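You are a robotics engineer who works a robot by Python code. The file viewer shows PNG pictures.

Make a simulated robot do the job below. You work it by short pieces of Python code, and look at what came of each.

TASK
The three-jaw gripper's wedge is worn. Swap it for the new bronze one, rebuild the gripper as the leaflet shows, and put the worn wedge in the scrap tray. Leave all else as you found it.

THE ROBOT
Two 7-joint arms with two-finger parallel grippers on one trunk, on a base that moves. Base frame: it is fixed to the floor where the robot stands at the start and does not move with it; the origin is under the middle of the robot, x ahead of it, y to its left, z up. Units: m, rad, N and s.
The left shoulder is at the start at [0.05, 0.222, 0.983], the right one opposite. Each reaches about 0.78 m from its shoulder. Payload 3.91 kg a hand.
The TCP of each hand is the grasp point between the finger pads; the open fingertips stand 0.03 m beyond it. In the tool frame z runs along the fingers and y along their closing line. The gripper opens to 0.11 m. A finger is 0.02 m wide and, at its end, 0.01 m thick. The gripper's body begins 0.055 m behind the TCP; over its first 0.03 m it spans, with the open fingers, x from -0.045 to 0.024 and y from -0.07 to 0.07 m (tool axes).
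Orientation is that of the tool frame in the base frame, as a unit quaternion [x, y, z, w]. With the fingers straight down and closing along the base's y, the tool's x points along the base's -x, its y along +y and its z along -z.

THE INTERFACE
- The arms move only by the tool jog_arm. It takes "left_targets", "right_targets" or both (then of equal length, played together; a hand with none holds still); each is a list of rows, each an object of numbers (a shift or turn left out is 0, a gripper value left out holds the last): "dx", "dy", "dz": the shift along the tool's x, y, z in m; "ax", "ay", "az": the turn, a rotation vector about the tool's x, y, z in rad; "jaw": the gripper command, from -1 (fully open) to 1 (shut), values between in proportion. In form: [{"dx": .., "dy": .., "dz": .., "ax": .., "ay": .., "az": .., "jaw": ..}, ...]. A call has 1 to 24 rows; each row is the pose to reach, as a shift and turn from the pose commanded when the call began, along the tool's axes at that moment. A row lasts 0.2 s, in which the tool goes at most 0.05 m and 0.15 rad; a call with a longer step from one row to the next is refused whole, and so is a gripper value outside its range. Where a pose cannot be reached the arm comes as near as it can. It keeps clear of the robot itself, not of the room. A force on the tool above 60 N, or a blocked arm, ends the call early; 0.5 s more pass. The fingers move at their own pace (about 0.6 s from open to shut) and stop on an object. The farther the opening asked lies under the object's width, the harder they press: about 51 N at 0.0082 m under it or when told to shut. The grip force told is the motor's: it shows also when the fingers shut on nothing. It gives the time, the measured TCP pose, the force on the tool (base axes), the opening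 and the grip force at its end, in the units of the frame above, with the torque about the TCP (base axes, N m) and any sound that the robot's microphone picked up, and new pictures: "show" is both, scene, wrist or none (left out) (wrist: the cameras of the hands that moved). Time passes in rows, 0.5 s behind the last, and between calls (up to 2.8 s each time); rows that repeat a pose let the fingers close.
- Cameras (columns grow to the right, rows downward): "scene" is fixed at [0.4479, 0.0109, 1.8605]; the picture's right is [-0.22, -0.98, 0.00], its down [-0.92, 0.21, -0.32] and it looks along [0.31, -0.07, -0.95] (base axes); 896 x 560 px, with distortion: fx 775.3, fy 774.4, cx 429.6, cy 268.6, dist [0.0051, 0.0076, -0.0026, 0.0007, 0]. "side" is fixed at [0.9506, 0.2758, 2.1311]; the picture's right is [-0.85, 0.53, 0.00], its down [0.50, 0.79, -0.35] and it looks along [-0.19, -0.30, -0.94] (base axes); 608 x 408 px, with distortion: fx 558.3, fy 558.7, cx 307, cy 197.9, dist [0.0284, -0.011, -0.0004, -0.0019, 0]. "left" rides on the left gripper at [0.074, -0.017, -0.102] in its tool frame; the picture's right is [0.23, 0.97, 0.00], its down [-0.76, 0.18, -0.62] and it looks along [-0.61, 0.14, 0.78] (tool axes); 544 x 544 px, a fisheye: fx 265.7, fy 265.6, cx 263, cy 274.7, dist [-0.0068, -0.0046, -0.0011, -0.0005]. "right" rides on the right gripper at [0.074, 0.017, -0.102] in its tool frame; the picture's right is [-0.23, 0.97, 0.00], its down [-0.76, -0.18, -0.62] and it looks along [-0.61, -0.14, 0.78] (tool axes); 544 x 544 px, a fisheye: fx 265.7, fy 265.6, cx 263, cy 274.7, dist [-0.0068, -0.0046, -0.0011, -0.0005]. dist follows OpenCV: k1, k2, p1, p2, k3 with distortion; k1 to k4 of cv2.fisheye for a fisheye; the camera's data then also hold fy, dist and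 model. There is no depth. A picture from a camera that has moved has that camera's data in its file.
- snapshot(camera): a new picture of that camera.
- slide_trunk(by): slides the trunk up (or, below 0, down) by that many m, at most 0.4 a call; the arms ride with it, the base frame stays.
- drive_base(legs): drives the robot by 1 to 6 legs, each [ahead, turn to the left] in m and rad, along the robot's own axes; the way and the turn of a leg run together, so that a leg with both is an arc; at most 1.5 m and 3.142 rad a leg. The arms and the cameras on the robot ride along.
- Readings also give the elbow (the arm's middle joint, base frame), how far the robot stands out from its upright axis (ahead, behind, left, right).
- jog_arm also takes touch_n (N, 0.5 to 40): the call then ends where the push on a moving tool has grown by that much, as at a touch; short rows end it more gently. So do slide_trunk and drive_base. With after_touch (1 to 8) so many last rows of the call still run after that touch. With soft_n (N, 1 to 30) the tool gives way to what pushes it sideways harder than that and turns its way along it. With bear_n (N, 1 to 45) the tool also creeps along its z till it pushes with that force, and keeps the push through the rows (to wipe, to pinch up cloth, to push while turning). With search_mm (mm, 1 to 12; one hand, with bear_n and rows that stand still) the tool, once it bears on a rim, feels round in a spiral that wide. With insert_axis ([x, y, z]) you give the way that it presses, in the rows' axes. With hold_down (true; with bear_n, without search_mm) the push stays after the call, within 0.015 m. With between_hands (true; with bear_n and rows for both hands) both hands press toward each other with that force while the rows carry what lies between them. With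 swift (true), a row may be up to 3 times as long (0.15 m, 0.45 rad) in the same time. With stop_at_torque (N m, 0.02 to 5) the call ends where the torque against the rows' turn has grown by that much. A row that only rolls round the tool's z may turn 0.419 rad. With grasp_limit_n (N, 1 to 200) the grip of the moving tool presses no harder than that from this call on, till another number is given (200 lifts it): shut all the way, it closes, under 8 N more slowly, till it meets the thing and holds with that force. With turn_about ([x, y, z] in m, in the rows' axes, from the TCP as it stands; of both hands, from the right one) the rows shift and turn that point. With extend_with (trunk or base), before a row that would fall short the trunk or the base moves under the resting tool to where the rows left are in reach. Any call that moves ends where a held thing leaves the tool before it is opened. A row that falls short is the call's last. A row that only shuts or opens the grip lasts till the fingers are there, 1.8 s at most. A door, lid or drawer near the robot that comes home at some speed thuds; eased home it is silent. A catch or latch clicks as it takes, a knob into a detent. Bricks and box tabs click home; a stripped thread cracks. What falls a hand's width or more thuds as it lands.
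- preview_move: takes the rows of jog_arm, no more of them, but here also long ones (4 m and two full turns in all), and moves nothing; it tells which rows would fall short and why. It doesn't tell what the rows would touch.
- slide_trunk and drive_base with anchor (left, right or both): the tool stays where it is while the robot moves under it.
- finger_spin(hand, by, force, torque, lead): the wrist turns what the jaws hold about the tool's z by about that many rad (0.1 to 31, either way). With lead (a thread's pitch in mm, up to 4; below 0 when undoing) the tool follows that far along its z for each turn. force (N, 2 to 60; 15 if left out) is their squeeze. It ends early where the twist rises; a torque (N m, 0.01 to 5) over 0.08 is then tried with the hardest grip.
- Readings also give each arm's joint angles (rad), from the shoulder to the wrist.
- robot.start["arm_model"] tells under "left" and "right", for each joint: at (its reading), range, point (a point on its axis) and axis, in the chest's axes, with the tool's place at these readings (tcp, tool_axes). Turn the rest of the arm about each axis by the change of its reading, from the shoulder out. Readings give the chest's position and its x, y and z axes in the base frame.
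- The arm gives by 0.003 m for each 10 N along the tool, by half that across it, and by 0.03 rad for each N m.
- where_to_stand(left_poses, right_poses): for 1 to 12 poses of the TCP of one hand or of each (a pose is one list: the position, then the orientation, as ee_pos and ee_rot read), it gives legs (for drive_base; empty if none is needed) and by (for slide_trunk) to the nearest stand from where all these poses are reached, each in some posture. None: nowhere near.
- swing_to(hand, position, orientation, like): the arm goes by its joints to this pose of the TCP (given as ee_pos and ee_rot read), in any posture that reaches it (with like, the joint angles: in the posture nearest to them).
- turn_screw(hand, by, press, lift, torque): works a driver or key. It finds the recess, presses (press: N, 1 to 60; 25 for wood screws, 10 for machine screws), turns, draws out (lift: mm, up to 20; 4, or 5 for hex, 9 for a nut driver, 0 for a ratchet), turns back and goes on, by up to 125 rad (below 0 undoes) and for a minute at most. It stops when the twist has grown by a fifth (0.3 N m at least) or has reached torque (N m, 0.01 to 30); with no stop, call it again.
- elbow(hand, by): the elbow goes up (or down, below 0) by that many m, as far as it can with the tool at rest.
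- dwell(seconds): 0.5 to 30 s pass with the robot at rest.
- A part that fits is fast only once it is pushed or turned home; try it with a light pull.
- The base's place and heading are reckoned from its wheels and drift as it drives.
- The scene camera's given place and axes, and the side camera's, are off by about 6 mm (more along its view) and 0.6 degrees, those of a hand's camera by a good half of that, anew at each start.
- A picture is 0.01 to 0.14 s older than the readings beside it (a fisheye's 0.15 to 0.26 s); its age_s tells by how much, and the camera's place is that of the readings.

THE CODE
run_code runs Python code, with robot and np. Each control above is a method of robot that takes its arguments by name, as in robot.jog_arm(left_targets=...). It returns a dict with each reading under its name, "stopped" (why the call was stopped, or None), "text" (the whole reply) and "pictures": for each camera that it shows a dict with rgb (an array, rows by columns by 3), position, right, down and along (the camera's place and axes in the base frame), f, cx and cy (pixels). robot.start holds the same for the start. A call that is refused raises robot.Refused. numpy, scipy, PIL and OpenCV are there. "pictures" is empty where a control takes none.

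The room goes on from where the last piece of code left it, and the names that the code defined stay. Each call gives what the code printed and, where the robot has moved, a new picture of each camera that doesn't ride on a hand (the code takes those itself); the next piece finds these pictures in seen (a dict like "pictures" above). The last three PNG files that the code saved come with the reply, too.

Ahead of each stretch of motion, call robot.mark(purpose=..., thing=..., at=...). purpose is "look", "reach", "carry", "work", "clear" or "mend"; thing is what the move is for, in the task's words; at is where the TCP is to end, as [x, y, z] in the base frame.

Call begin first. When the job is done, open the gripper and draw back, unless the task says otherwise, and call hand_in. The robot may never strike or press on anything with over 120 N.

Request:
begin()

```text
The code runs in /workdir/runs/start0.
time: 0.0
left_ee_pos: [0.304, 0.1557, 1.0834]
left_ee_rot: [-0.001, 1.0, -0.001, 0.001]
left_wrist_force: [-0.2, -0.3, -0.2]
left_wrist_torque: [-0.01, -0.01, -0.02]
left_finger_gap: 0.1101
left_grip_force: 0.1
left_joint angles: [2.269, 0.709, -1.372, 1.815, -0.833, 2.011, -1.805]
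left_elbow: [0.229, 0.3995, 1.1395]
right_ee_pos: [0.3899, -0.1049, 1.0582]
right_ee_rot: [0.001, 1.0, 0.001, 0.0]
right_wrist_force: [-0.1, 0.0, -0.5]
right_wrist_torque: [-0.01, -0.01, 0.01]
right_finger_gap: 0.1099
right_grip_force: 0.0
right_joint angles: [2.068, 0.473, -1.337, 1.546, -1.096, 2.011, -1.906]
right_elbow: [0.2879, -0.3394, 1.1181]
trunk travel left (down, up): [-0.225, 0.257]
robot x, y, heading: [-0.0006, -0.0006, 0.0]
stands out: [0.435, 0.293, 0.466, 0.408]
chest position: [0.0009, -0.0008, 0.983]
chest axes: [[1.0, 0.0, 0.0], [0.0, 1.0, 0.0], [0.0, 0.0, 1.0]]
at 0 s; pictures: scene, side
```

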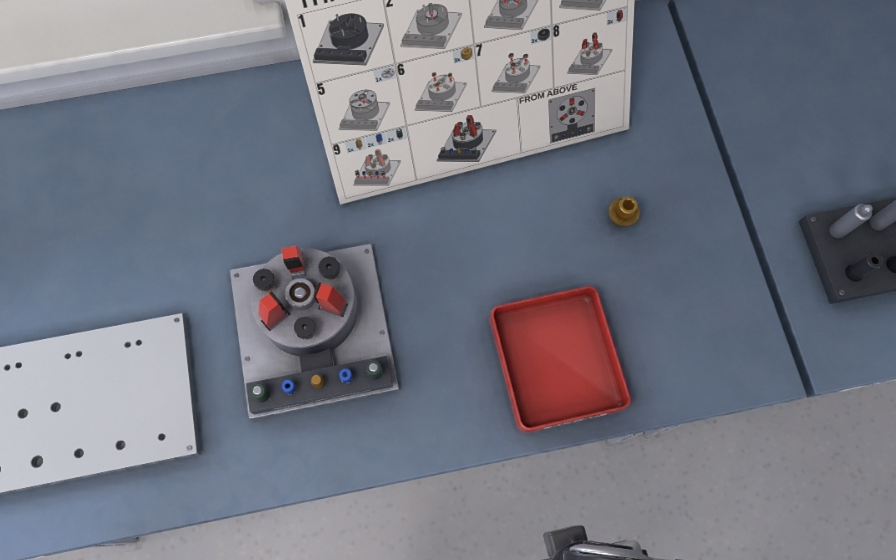

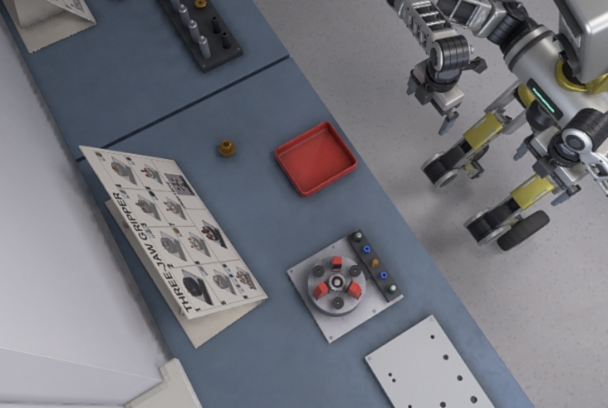

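```python
import numpy as np, cv2
from PIL import Image
print(robot.start.keys())
for k,v in robot.start['pictures'].items():
    print(k, {a:(b if a!='rgb' else b.shape) for a,b in v.items()})
print(robot.start['arm_model'])
def save(img,name,box=None,s=1):
    im=Image.fromarray(np.asarray(img).astype(np.uint8))
    if box: im=im.crop(box)
    if s!=1: im=im.resize((int(im.width*s),int(im.height*s)),Image.LANCZOS)
    im.save(name)
sc=robot.start['pictures']['scene']; sd=robot.start['pictures']['side']
save(sc['rgb'],'a.png',(280,0,650,215),4)
save(sc['rgb'],'b.png',(210,220,420,430),5)
save(sd['rgb'],'c.png',(60,120,290,360),5)
```

```text
dict_keys(['stopped', 'text', 'time', 'left_ee_pos', 'left_ee_rot', 'left_wrist_force', 'left_wrist_torque', 'left_finger_gap', 'left_grip_force', 'left_joint angles', 'left_elbow', 'right_ee_pos', 'right_ee_rot', 'right_wrist_force', 'right_wrist_torque', 'right_finger_gap', 'right_grip_force', 'right_joint angles', 'right_elbow', 'trunk travel left (down, up)', 'robot x, y, heading', 'stands out', 'chest position', 'chest axes', 'pictures', 'arm_model'])
scene {'position': array([0.4479, 0.0109, 1.8605]), 'right': array([-0.2185, -0.9758,  0.    ]), 'down': array([-0.9236,  0.2068, -0.3227]), 'along': array([ 0.3149, -0.0705, -0.9465]), 'f': 775.3, 'cx': 429.6, 'cy': 268.6, 'fy': 774.4, 'dist': array([ 0.0051,  0.0076, -0.0026,  0.0007,  0.    ]), 'model': 'radial', 'age_s': 0.049, 'rgb': (560, 896, 3)}
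right {'position': array([ 0.316 , -0.0867,  1.1594]), 'right': array([2.291e-01, 9.734e-01, 8.000e-04]), 'down': array([ 0.761 , -0.1797,  0.6233]), 'along': array([ 0.6068, -0.1421, -0.782 ]), 'f': 265.7, 'cx': 263.0, 'cy': 274.7, 'fy': 265.6, 'dist': array([-0.0068, -0.0046, -0.0011, -0.0005]), 'model': 'fisheye', 'age_s': 0.178, 'rgb': (544, 544, 3)}
left {'position': array([0.2309, 0.1387, 1.1854]), 'right': array([-0.2269,  0.9739, -0.0033]), 'down': array([0.761 , 0.1794, 0.6235]), 'along': array([ 0.6078,  0.139 , -0.7818]), 'f': 265.7, 'cx': 263.0, 'cy': 274.7, 'fy': 265.6, 'dist': array([-0.0068, -0.0046, -0.0011, -0.0005]), 'model': 'fisheye', 'age_s': 0.223, 'rgb': (544, 544, 3)}
side {'position': array([0.9506, 0.2758, 2.1311]), 'right': array([-0.8459,  0.5333,  0.    ]), 'down': array([ 0.4987,  0.7911, -0.3542]), 'along': array([-0.1889, -0.2996, -0.9352]), 'f': 558.3, 'cx': 307.0, 'cy': 197.9, 'fy': 558.7, 'dist': array([ 0.0284, -0.011 , -0.0004, -0.0019,  0.    ]), 'model': 'radial', 'age_s': 0.049, 'rgb': (408, 608, 3)}
{'left': {'at': [2.26893, 0.70825, -1.37113, 1.81532, -0.83182, 2.00992, -1.80397], 'range': [[-1.15192, 2.96706], [-0.40143, 2.56563], [-2.56563, 2.56563], [0.03491, 2.51327], [-2.86234, 2.86234], [-2.00713, 2.00713], [-3.00197, 3.00197]], 'point': [[0.05, 0.1578, 0.0], [0.05, 0.2222, 0.0], [0.1019, 0.2803, 0.0436], [0.2304, 0.4009, 0.1565], [0.2627, 0.3289, 0.2081], [0.3037, 0.1566, 0.2916], [0.3038, 0.1565, 0.2366]], 'axis': [[0.0, -1.0, 0.0], [-0.6428, 0.0, 0.766], [-0.5818, -0.6505, -0.4882], [0.7288, -0.1506, -0.6679], [-0.2094, 0.8798, -0.4268], [0.9727, 0.2319, 0.0008], [-0.0012, 0.0016, 1.0]], 'slides': [False, False, False, False, False, False, False], 'tcp': [0.3039, 0.1563, 0.1016], 'tool_axes': [[-1.0, -0.0009, -0.0012], [-0.0009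, 1.0, -0.0016], [0.0012, -0.0016, -1.0]]}, 'right': {'at': [2.06856, 0.47368, -1.3371, 1.54549, -1.09519, 2.00992, -1.90642], 'range': [[-1.15192, 2.96706], [-0.40143, 2.56563], [-2.56563, 2.56563], [0.03491, 2.51327], [-2.86234, 2.86234], [-2.00713, 2.00713], [-3.00197, 3.00197]], 'point': [[0.05, -0.1578, 0.0], [0.05, -0.2222, 0.0], [0.1198, -0.263, 0.0379], [0.2883, -0.3407, 0.1347], [0.3314, -0.2715, 0.1823], [0.3899, -0.1043, 0.2657], [0.3899, -0.1043, 0.2107]], 'axis': [[0.0, -1.0, 0.0], [0.4774, 0.0, -0.8787], [0.782, -0.4561, 0.4248], [-0.5572, -0.2061, 0.8044], [0.299, 0.8539, 0.4259], [-0.9438, 0.3305, 0.0], [0.0003, 0.0008, -1.0]], 'slides': [False, False, False, False, False, False, False], 'tcp': [0.39, -0.1042, 0.0757], 'tool_axes': [[-1.0, 0.0012, -0.0003], [0.0012, 1.0, 0.0008], [0.0003, 0.0008, -1.0]]}}
at 0 s; pictures: a.png, b.png, c.png
```

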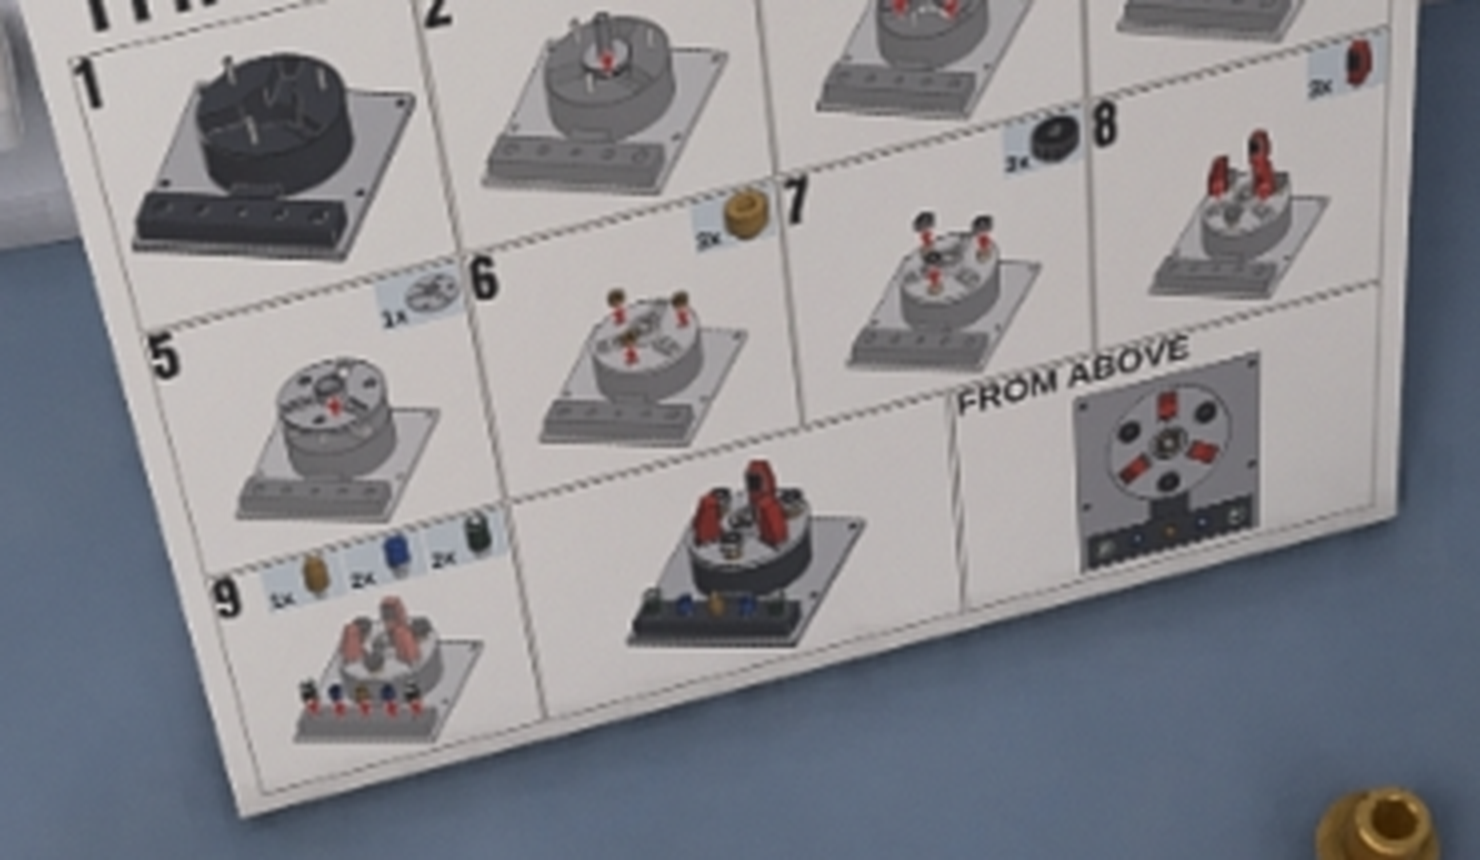

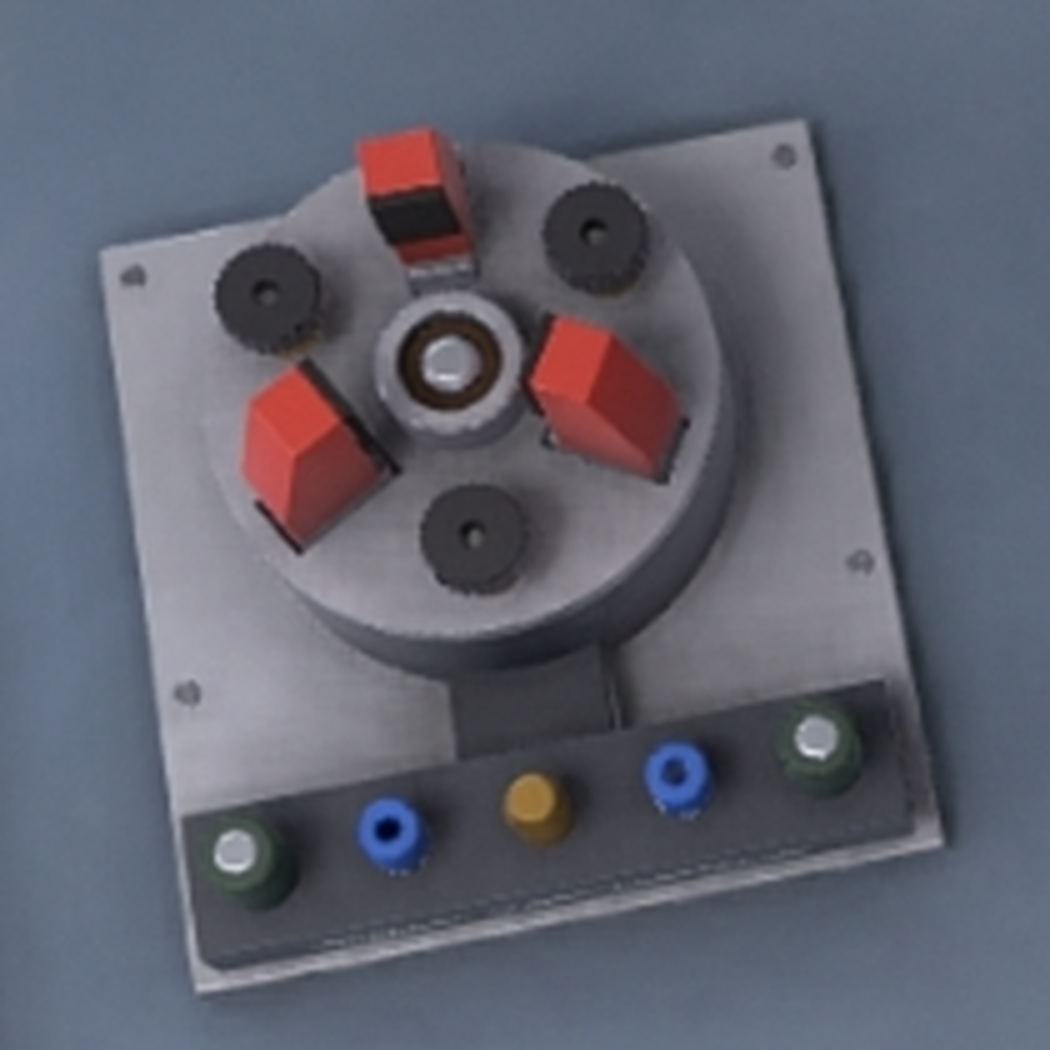

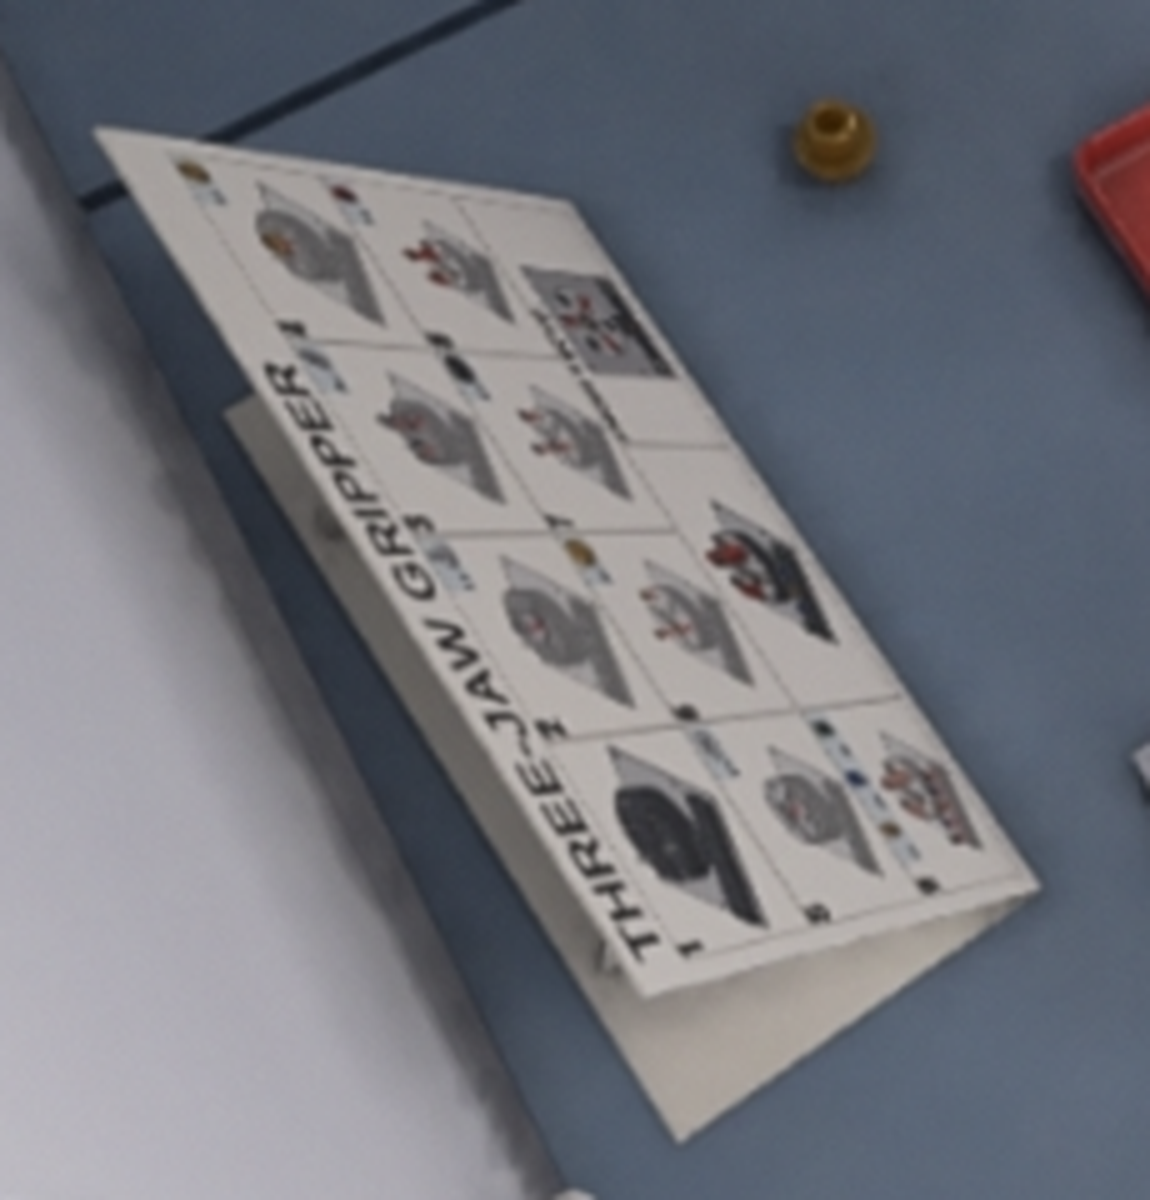

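```python
save(robot.start['pictures']['left']['rgb'],'a.png',None,2)
save(robot.start['pictures']['right']['rgb'],'b.png',None,2)
save(sd['rgb'],'c.png',(260,200,500,408),5)
```

```text
at 0 s; pictures: a.png, b.png, c.png
```

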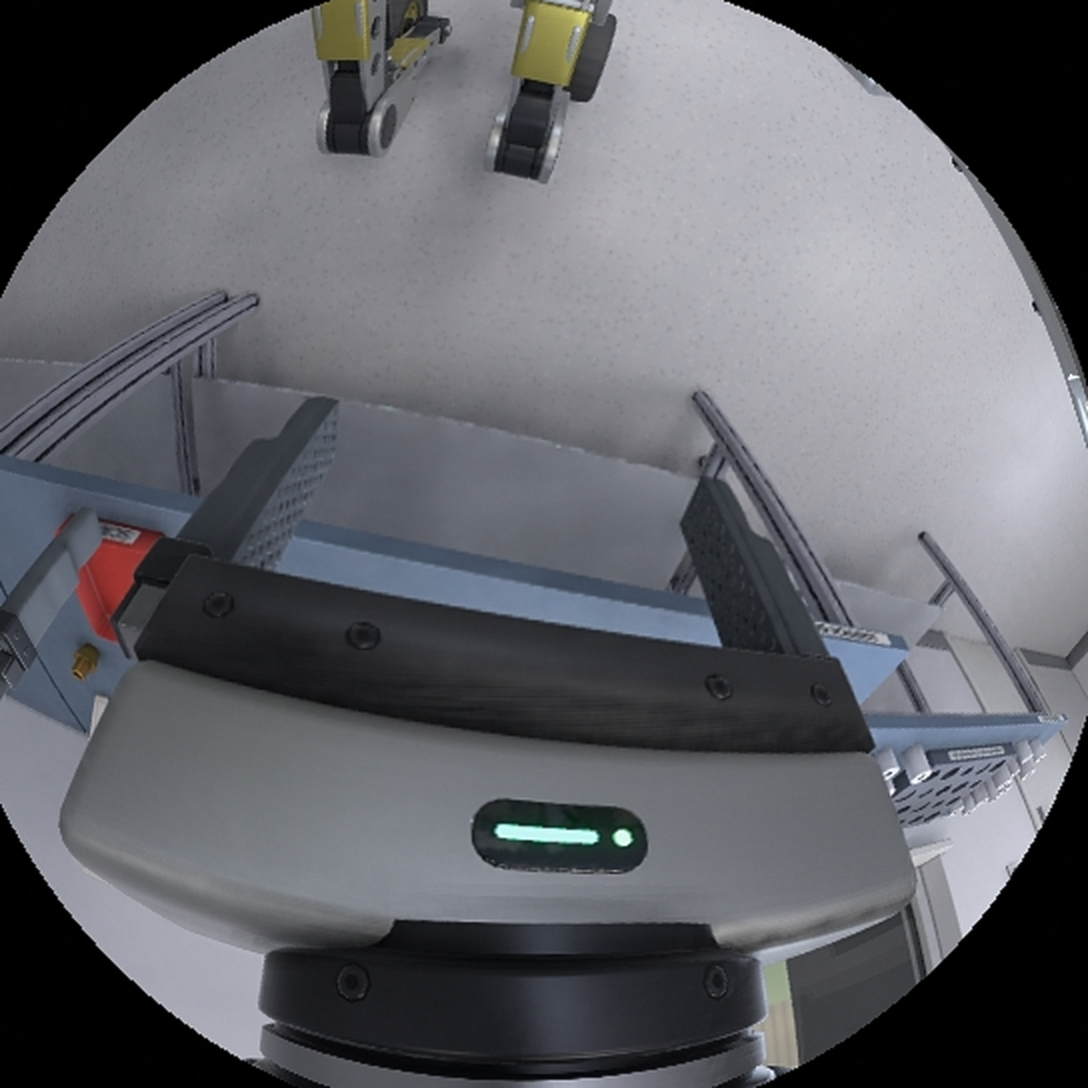

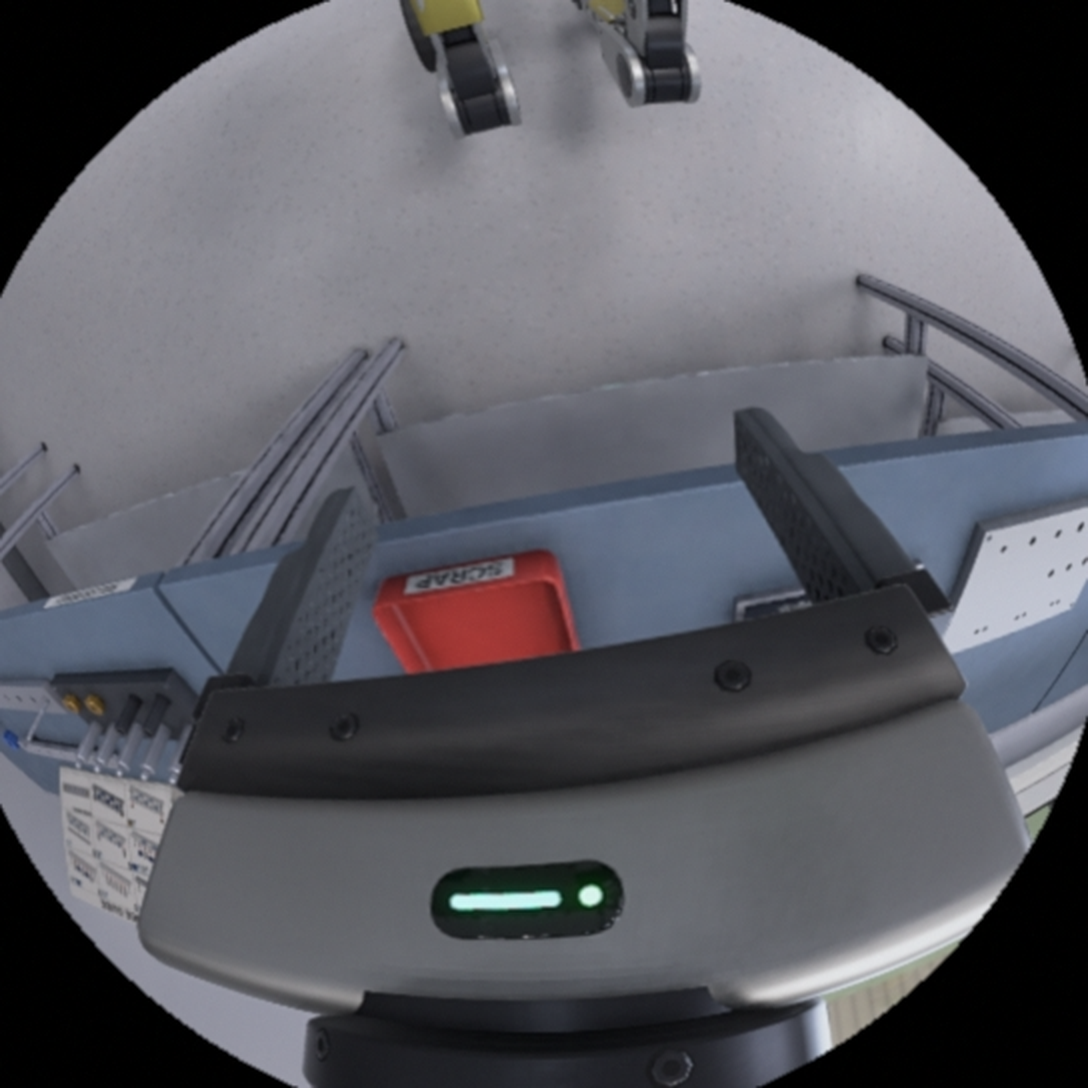

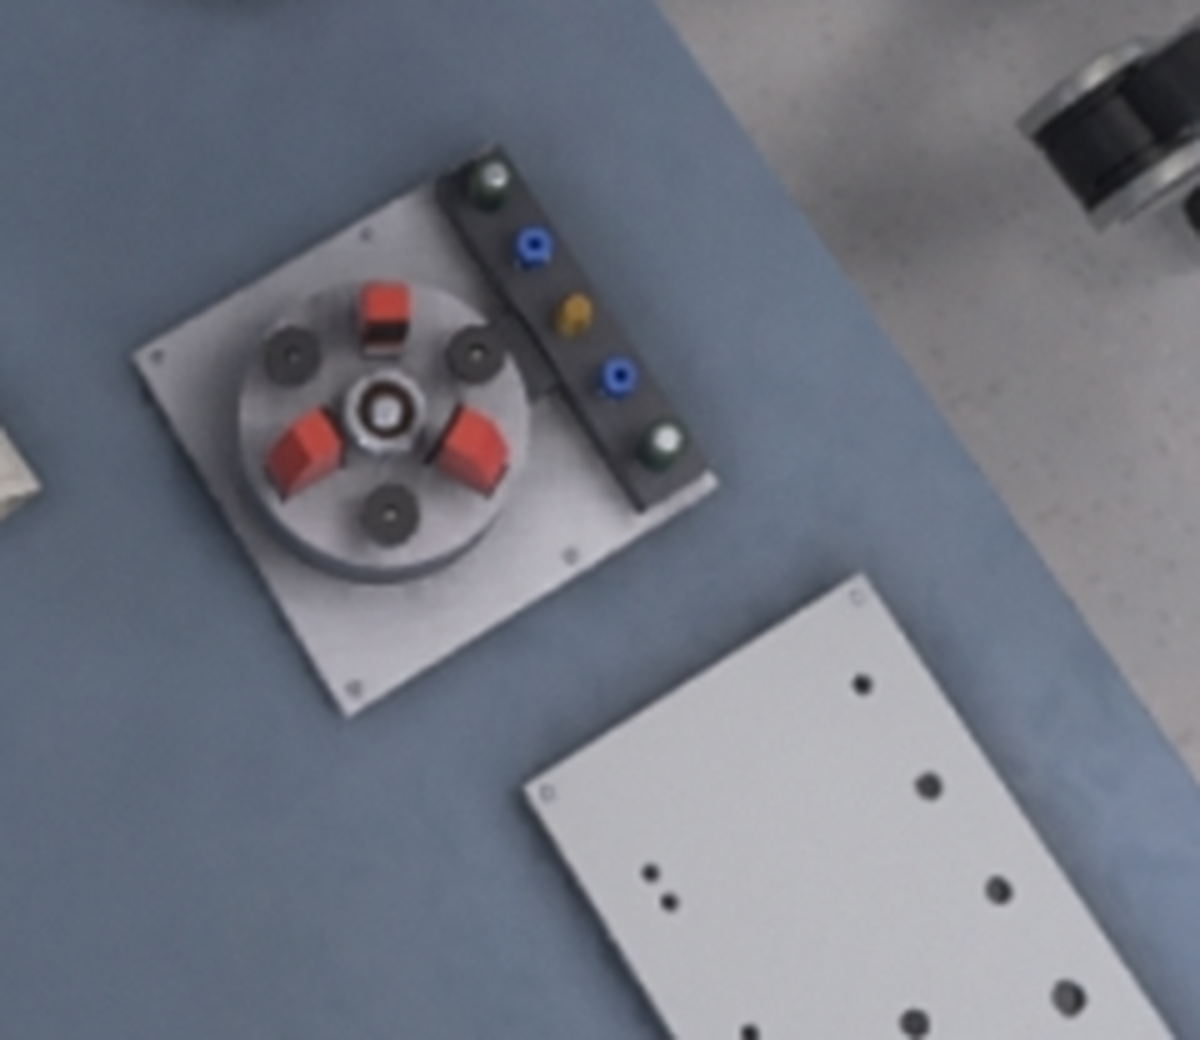

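```python
from scipy.spatial.transform import Rotation as R
from scipy.optimize import least_squares
def camR(c): 
    M=np.array([c['right'],c['down'],c['along']],float)
    U,S,Vt=np.linalg.svd(M); return U@Vt
def Kof(c): return np.array([[c['f'],0,c['cx']],[0,c.get('fy',c['f']),c['cy']],[0,0,1.]])
def ray(c,uv):
    p=np.array(uv,float).reshape(-1,1,2)
    if c['model']=='fisheye':
        x=(p[:,0,0]-c['cx'])/c['f']; y=(p[:,0,1]-c['cy'])/c['fy']
        td=np.hypot(x,y); th=td.copy(); k=c['dist']
        for i in range(20):
            th=td/(1+k[0]*th**2+k[1]*th**4+k[2]*th**6+k[3]*th**8)
        s=np.sin(th)/np.maximum(td,1e-9)
        d=np.stack([x*s,y*s,np.cos(th)],1)
    else:
        n=cv2.undistortPoints(p,Kof(c),np.array(c['dist'],float)).reshape(-1,2)
        d=np.c_[n,np.ones(len(n))]; d/=np.linalg.norm(d,axis=1)[:,None]
    d=d@camR(c)
    return d[0] if np.ndim(uv)==1 else d
def proj(c,P):
    P=np.array(P,float); one=P.ndim==1
    Q=(P.reshape(-1,3)-np.array(c['position']))@camR(c).T
    k=c['dist']
    if c['model']=='fisheye':
        r=np.hypot(Q[:,0],Q[:,1]); th=np.arctan2(r,Q[:,2])
        td=th*(1+k[0]*th**2+k[1]*th**4+k[2]*th**6+k[3]*th**8)
        s=td/np.maximum(r,1e-12)
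        uv=np.stack([c['f']*Q[:,0]*s+c['cx'],c['fy']*Q[:,1]*s+c['cy']],1)
    else:
        x=Q[:,0]/Q[:,2]; y=Q[:,1]/Q[:,2]; r2=x*x+y*y
        g=1+k[0]*r2+k[1]*r2**2+k[4]*r2**3
        xd=x*g+2*k[2]*x*y+k[3]*(r2+2*x*x); yd=y*g+k[2]*(r2+2*y*y)+2*k[3]*x*y
        uv=np.stack([c['f']*xd+c['cx'],c['fy']*yd+c['cy']],1)
    return uv[0] if one else uv
def onz(c,uv,z):
    d=ray(c,uv); o=np.array(c['position'])
    if d.ndim==1: return o+d*(z-o[2])/d[2]
    return o+d*((z-o[2])/d[:,2])[:,None]
def tri(obs):
    A=np.zeros((3,3)); b=np.zeros(3)
    for c,uv in obs:
        d=ray(c,uv); M=np.eye(3)-np.outer(d,d); A+=M; b+=M@np.array(c['position'])
    P=np.linalg.solve(A,b)
    return P,[np.round(proj(c,P)-np.array(uv),1) for c,uv in obs]
np.set_printoptions(precision=4,suppress=True,linewidth=160)
def B(x,y): return (210+(x+.5)/5-.5,220+(y+.5)/5-.5)
def C(x,y): return (260+(x+.5)/5-.5,200+(y+.5)/5-.5)
pts={'rod':(B(449,362),C(385,411)),
'nutN':(B(473,535),C(476,353)),'nutL':(B(266,292),C(390,514)),'nutR':(B(595,232),C(293,357)),
'scrFL':(B(133,275),C(354,688)),'scrFR':(B(785,155),C(157,356)),'scrNL':(B(187,692),C(570,555)),'scrNR':(B(860,561),C(366,234)),
'gL':(B(234,850),C(665,438)),'gR':(B(815,736),C(494,176)),
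'fF':(B(400,162),C(318,428)),'fL':(B(290,410),C(470,432)),'fR':(B(570,357),C(386,300)),
'plate1':((177,320),C(547,793)),'plate2':((189.5,448),C(856,597)),'h':((161.5,437),C(862,684)),
'wedge':((627.5,205),(60+831/5,120+121/5))}
for k,(a,b) in pts.items():
    print(k,*tri([(sc,a),(sd,b)]))
```

```text
rod [0.7582 0.0998 0.9528] [array([ 4.2, -3.4]), array([2.7, 1.6])]
nutN [0.7122 0.1006 0.9585] [array([ 4.4, -3.6]), array([2.8, 1.6])]
nutL [0.7819 0.139  0.9639] [array([ 4.4, -3.5]), array([2.8, 1.6])]
nutR [0.7805 0.0594 0.9598] [array([ 3.4, -2.7]), array([2.1, 1.4])]
scrFL [0.8248 0.1844 0.8823] [array([ 4.4, -3.5]), array([3. , 1.7])]
scrFR [0.8212 0.0103 0.8773] [array([ 3.1, -2.4]), array([1.9, 1.3])]
scrNL [0.711  0.1873 0.878 ] [array([ 4.8, -4. ]), array([3.2, 1.6])]
scrNR [0.7075 0.0125 0.8728] [array([ 3.5, -2.9]), array([2.2, 1.4])]
gL [0.6568 0.172  0.9291] [array([ 5.4, -4.6]), array([3.5, 1.7])]
gR [0.6535 0.0316 0.924 ] [array([ 3.9, -3.2]), array([2.3, 1.4])]
fF [0.7932 0.0982 1.0007] [array([ 4.1, -3.2]), array([2.6, 1.6])]
fL [0.7402 0.1328 0.9966] [array([ 4.8, -3.9]), array([3. , 1.7])]
fR [0.739  0.0675 0.995 ] [array([ 4.4, -3.6]), array([2.7, 1.7])]
plate1 [0.7783 0.2663 0.8874] [array([ 5.2, -4.2]), array([3.6, 1.8])]
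plate2 [0.6139 0.271  0.8823] [array([ 6.1, -5.4]), array([4.1, 1.7])]
h [0.6345 0.3025 0.8843] [array([ 6.2, -5.5]), array([4.3, 1.7])]
wedge [ 0.7949 -0.338   0.9075] [array([ 0.4, -0.3]), array([0.2, 0.2])]
at 0 s; pictures: none, as the robot has not moved
```

```python
def snap(cam):
    r=robot.snapshot(camera=cam)
    return r['pictures'][cam]
def avg(cam,n=8):
    cs=[snap(cam) for i in range(n)]
    c=dict(cs[-1]); c['rgb']=np.mean([x['rgb'].astype(float) for x in cs],0)
    return c
r=robot.snapshot(camera='scene'); print(r['text'])
sc=avg('scene'); sd=avg('side')
print(np.abs(sc['rgb']-robot.start['pictures']['scene']['rgb']).mean())
save(sc['rgb'],'a.png',(380,0,640,130),6)
# rectify leaflet from side cam
src=np.float32([[60+645/5,120+997/5],[60+97/5,120+130/5],[60+572/5,120+203/5],[60+1040/5,120+886/5]])
dst=np.float32([[0,0],[1500,0],[1500,1100],[0,1100]])
H=cv2.getPerspectiveTransform(src,dst)
save(cv2.warpPerspective(sd['rgb'].astype(np.float32),H,(1500,1100),flags=cv2.INTER_CUBIC).clip(0,255),'b.png')
save(sc['rgb'],'c.png',(0,290,220,510),5)
```

```text
taken
0.6613333565848214
at 0 s; pictures: a.png, b.png, c.png
```

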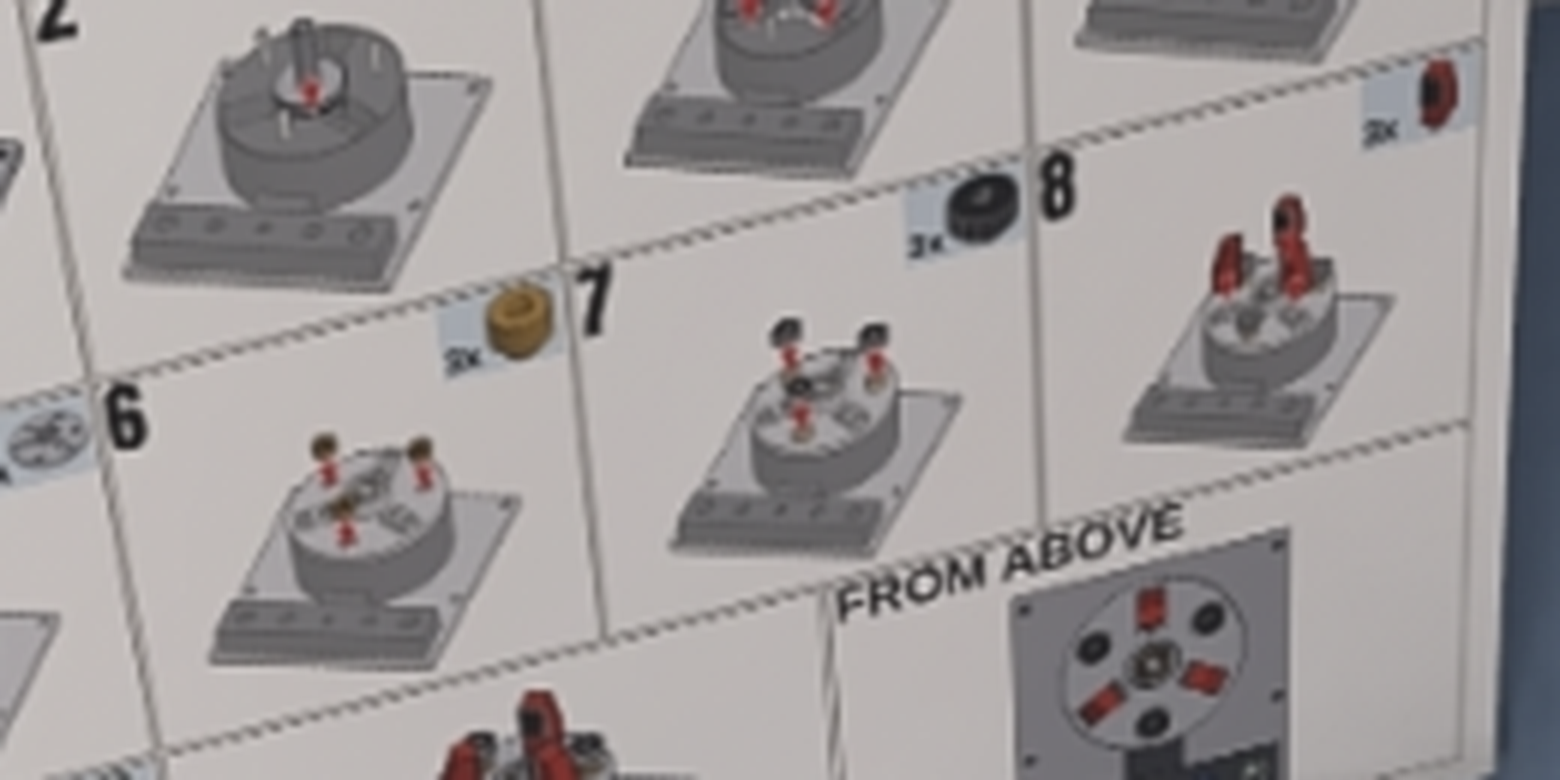

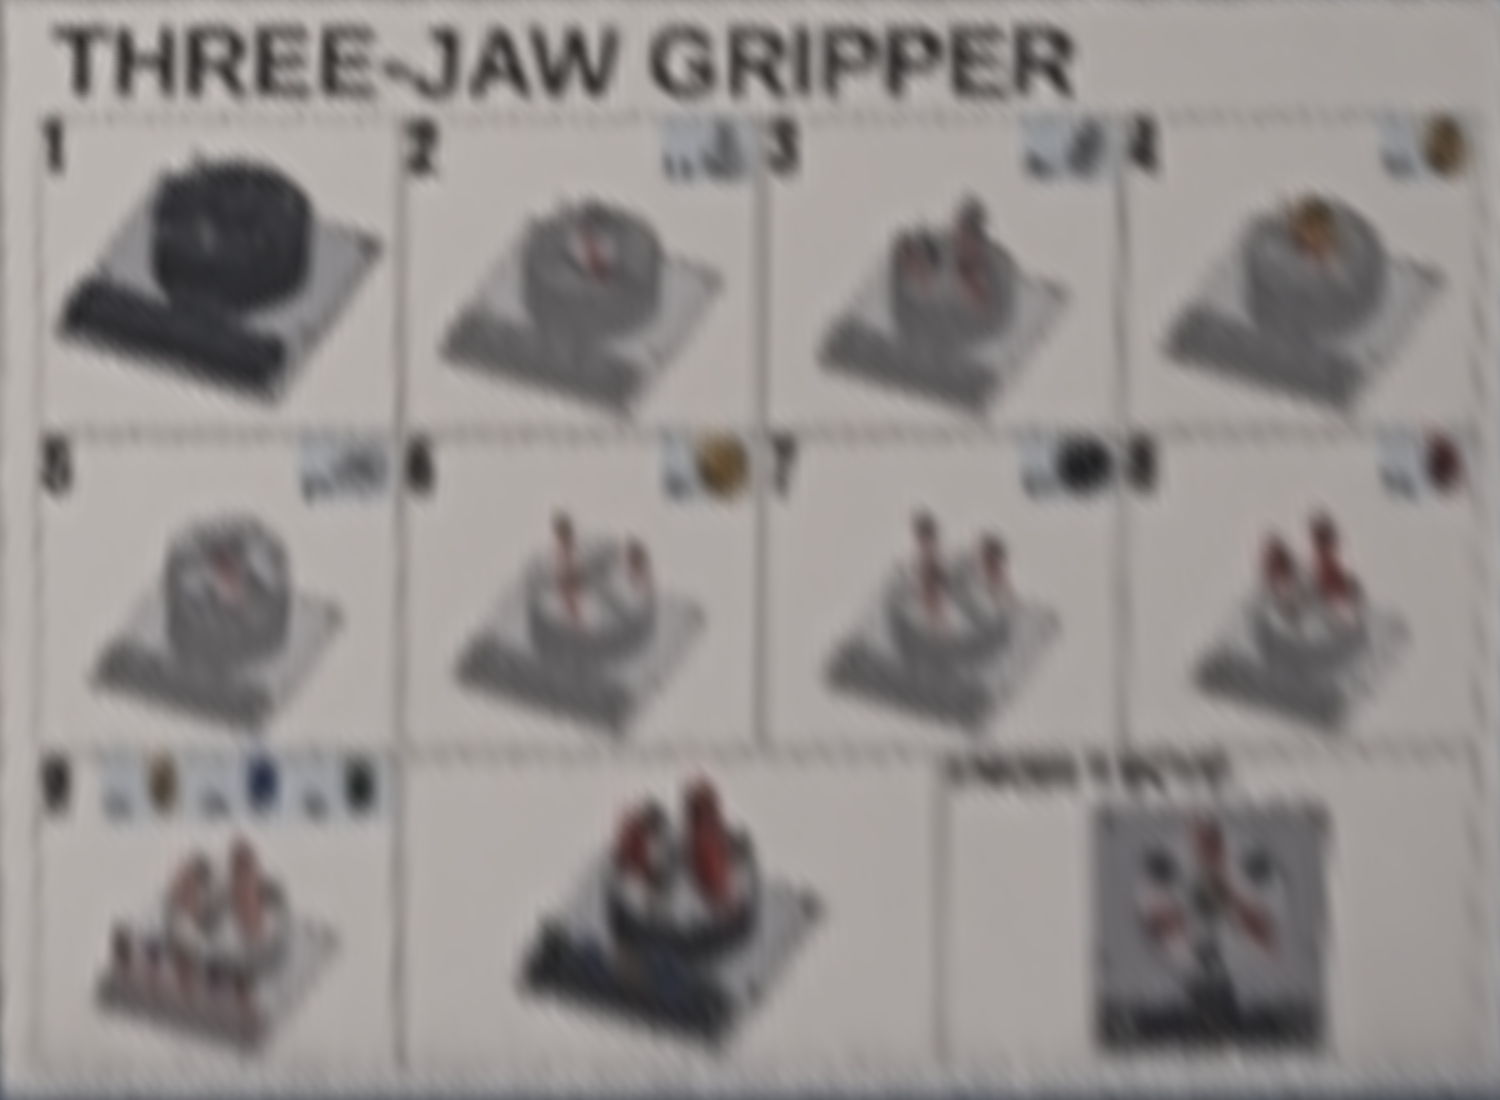

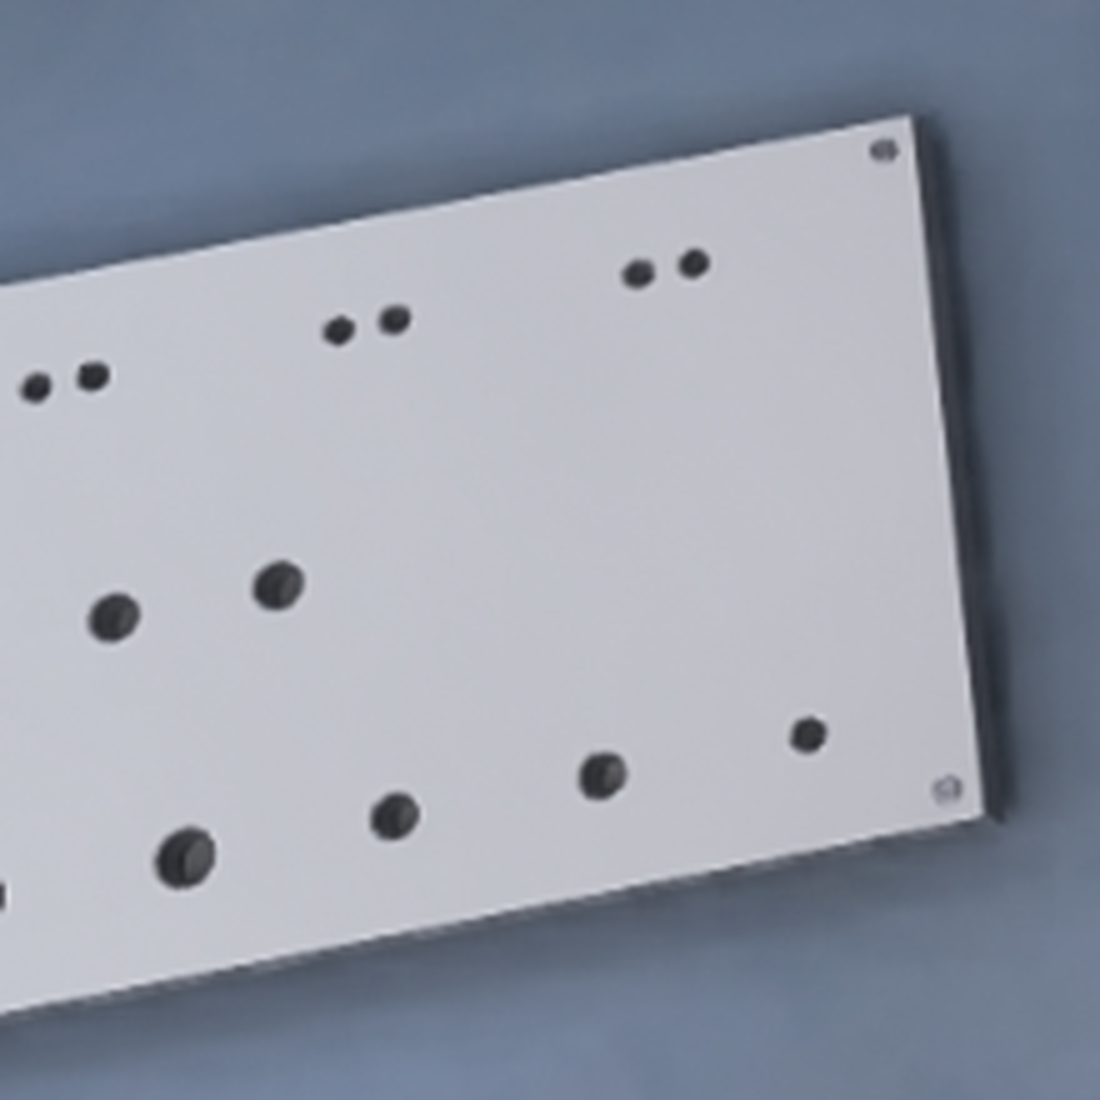

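```python
cl=robot.start['pictures']['left']; cr=robot.start['pictures']['right']
print('edge',onz(sc,[(200,526),(500,462),(805,397)],0.868))
print('edge side',onz(sd,[(300,70),(420,243),(520,385)],0.868))
print('wheels',onz(sd,[(425,168),(468,225)],0.06), onz(cl,[(178,77),(262,90)],0.03))
print('table legs',onz(cl,[(128,149),(349,197)],0.0), onz(cr,[(200,171),(430,139)],0.0))
print('shelf',tri([(cl,(97,188)),(cr,(188,216))]), tri([(cl,(351,241)),(cr,(462,177))]))
print('tray',onz(sc,[(492,308),(597,287),(631,405),(520,432)],0.9))
print('holes',onz(sc,[(127.5,344.7),(138.6,342.7),(67.7,356),(79,354),(7,367.5),(18.5,365)],0.884))
print('leaflet',tri([(sc,(340,204)),(sd,(60+1040/5,120+886/5))]),tri([(sc,(629,129)),(sd,(60+572/5,120+203/5))]))
dn=[0,1,0,0]
def q_of(yaw): return list((R.from_euler('z',yaw)*R.from_quat(dn)).as_quat())
L=[[0.79,0.10,1.0]+q_of(0),[0.79,0.1,1.1]+q_of(0),[0.76,0.48,0.95]+q_of(0),[0.71,0.1,0.96]+q_of(0),[0.66,0.4,0.92]+q_of(0)]
Rr=[[0.76,0.10,0.96]+q_of(0),[0.795,-0.338,0.92]+q_of(0),[0.65,-0.22,0.92]+q_of(0)]
print(robot.where_to_stand(left_poses=L,right_poses=Rr))
```

```text
edge [[ 0.5157  0.2819  0.868 ]
 [ 0.5098 -0.0929  0.868 ]
 [ 0.5033 -0.4929  0.868 ]]
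edge side [[ 0.5183 -0.4443  0.868 ]
 [ 0.5314  0.1083  0.868 ]
 [ 0.5378  0.4759  0.868 ]]
wheels [[ 0.0592 -0.2423  0.06  ]
 [ 0.0622  0.0419  0.06  ]] [[ 0.1976 -0.2313  0.03  ]
 [ 0.2041  0.1244  0.03  ]]
table legs [[ 0.5568 -0.4465  0.    ]
 [ 0.5834  0.648   0.    ]] [[ 0.5691 -0.4367  0.    ]
 [ 0.5922  0.6683  0.    ]]
shelf (array([ 0.6617, -0.4606,  0.2684]), [array([0.1, 0.8]), array([-0.5, -0.8])]) (array([0.6305, 0.5546, 0.3969]), [array([-0.1,  2.4]), array([-0.9, -2.3])])
tray [[ 0.6976 -0.1273  0.9   ]
 [ 0.6952 -0.2671  0.9   ]
 [ 0.5391 -0.2643  0.9   ]
 [ 0.5371 -0.1222  0.9   ]]
holes [[0.7562 0.3405 0.884 ]
 [0.7558 0.3263 0.884 ]
 [0.7579 0.4166 0.884 ]
 [0.7574 0.4023 0.884 ]
 [0.7596 0.4929 0.884 ]
 [0.7597 0.4785 0.884 ]]
leaflet (array([0.8967, 0.0334, 0.8762]), [array([ 2.7, -2.1]), array([1.7, 1.2])]) (array([ 0.9207, -0.3869,  0.8707]), [array([-0.6,  0.4]), array([-0.3, -0.3])])
{'stopped': None, 'text': 'legs: [[0.0, 0.244], [0.3092, 0.0], [0.0, -0.244]]\nby: 0.2', 'legs': [[0.0, 0.244], [0.3092, 0.0], [0.0, -0.244]], 'by': 0.2, 'pictures': {}}
at 0 s; pictures: scene, side
```

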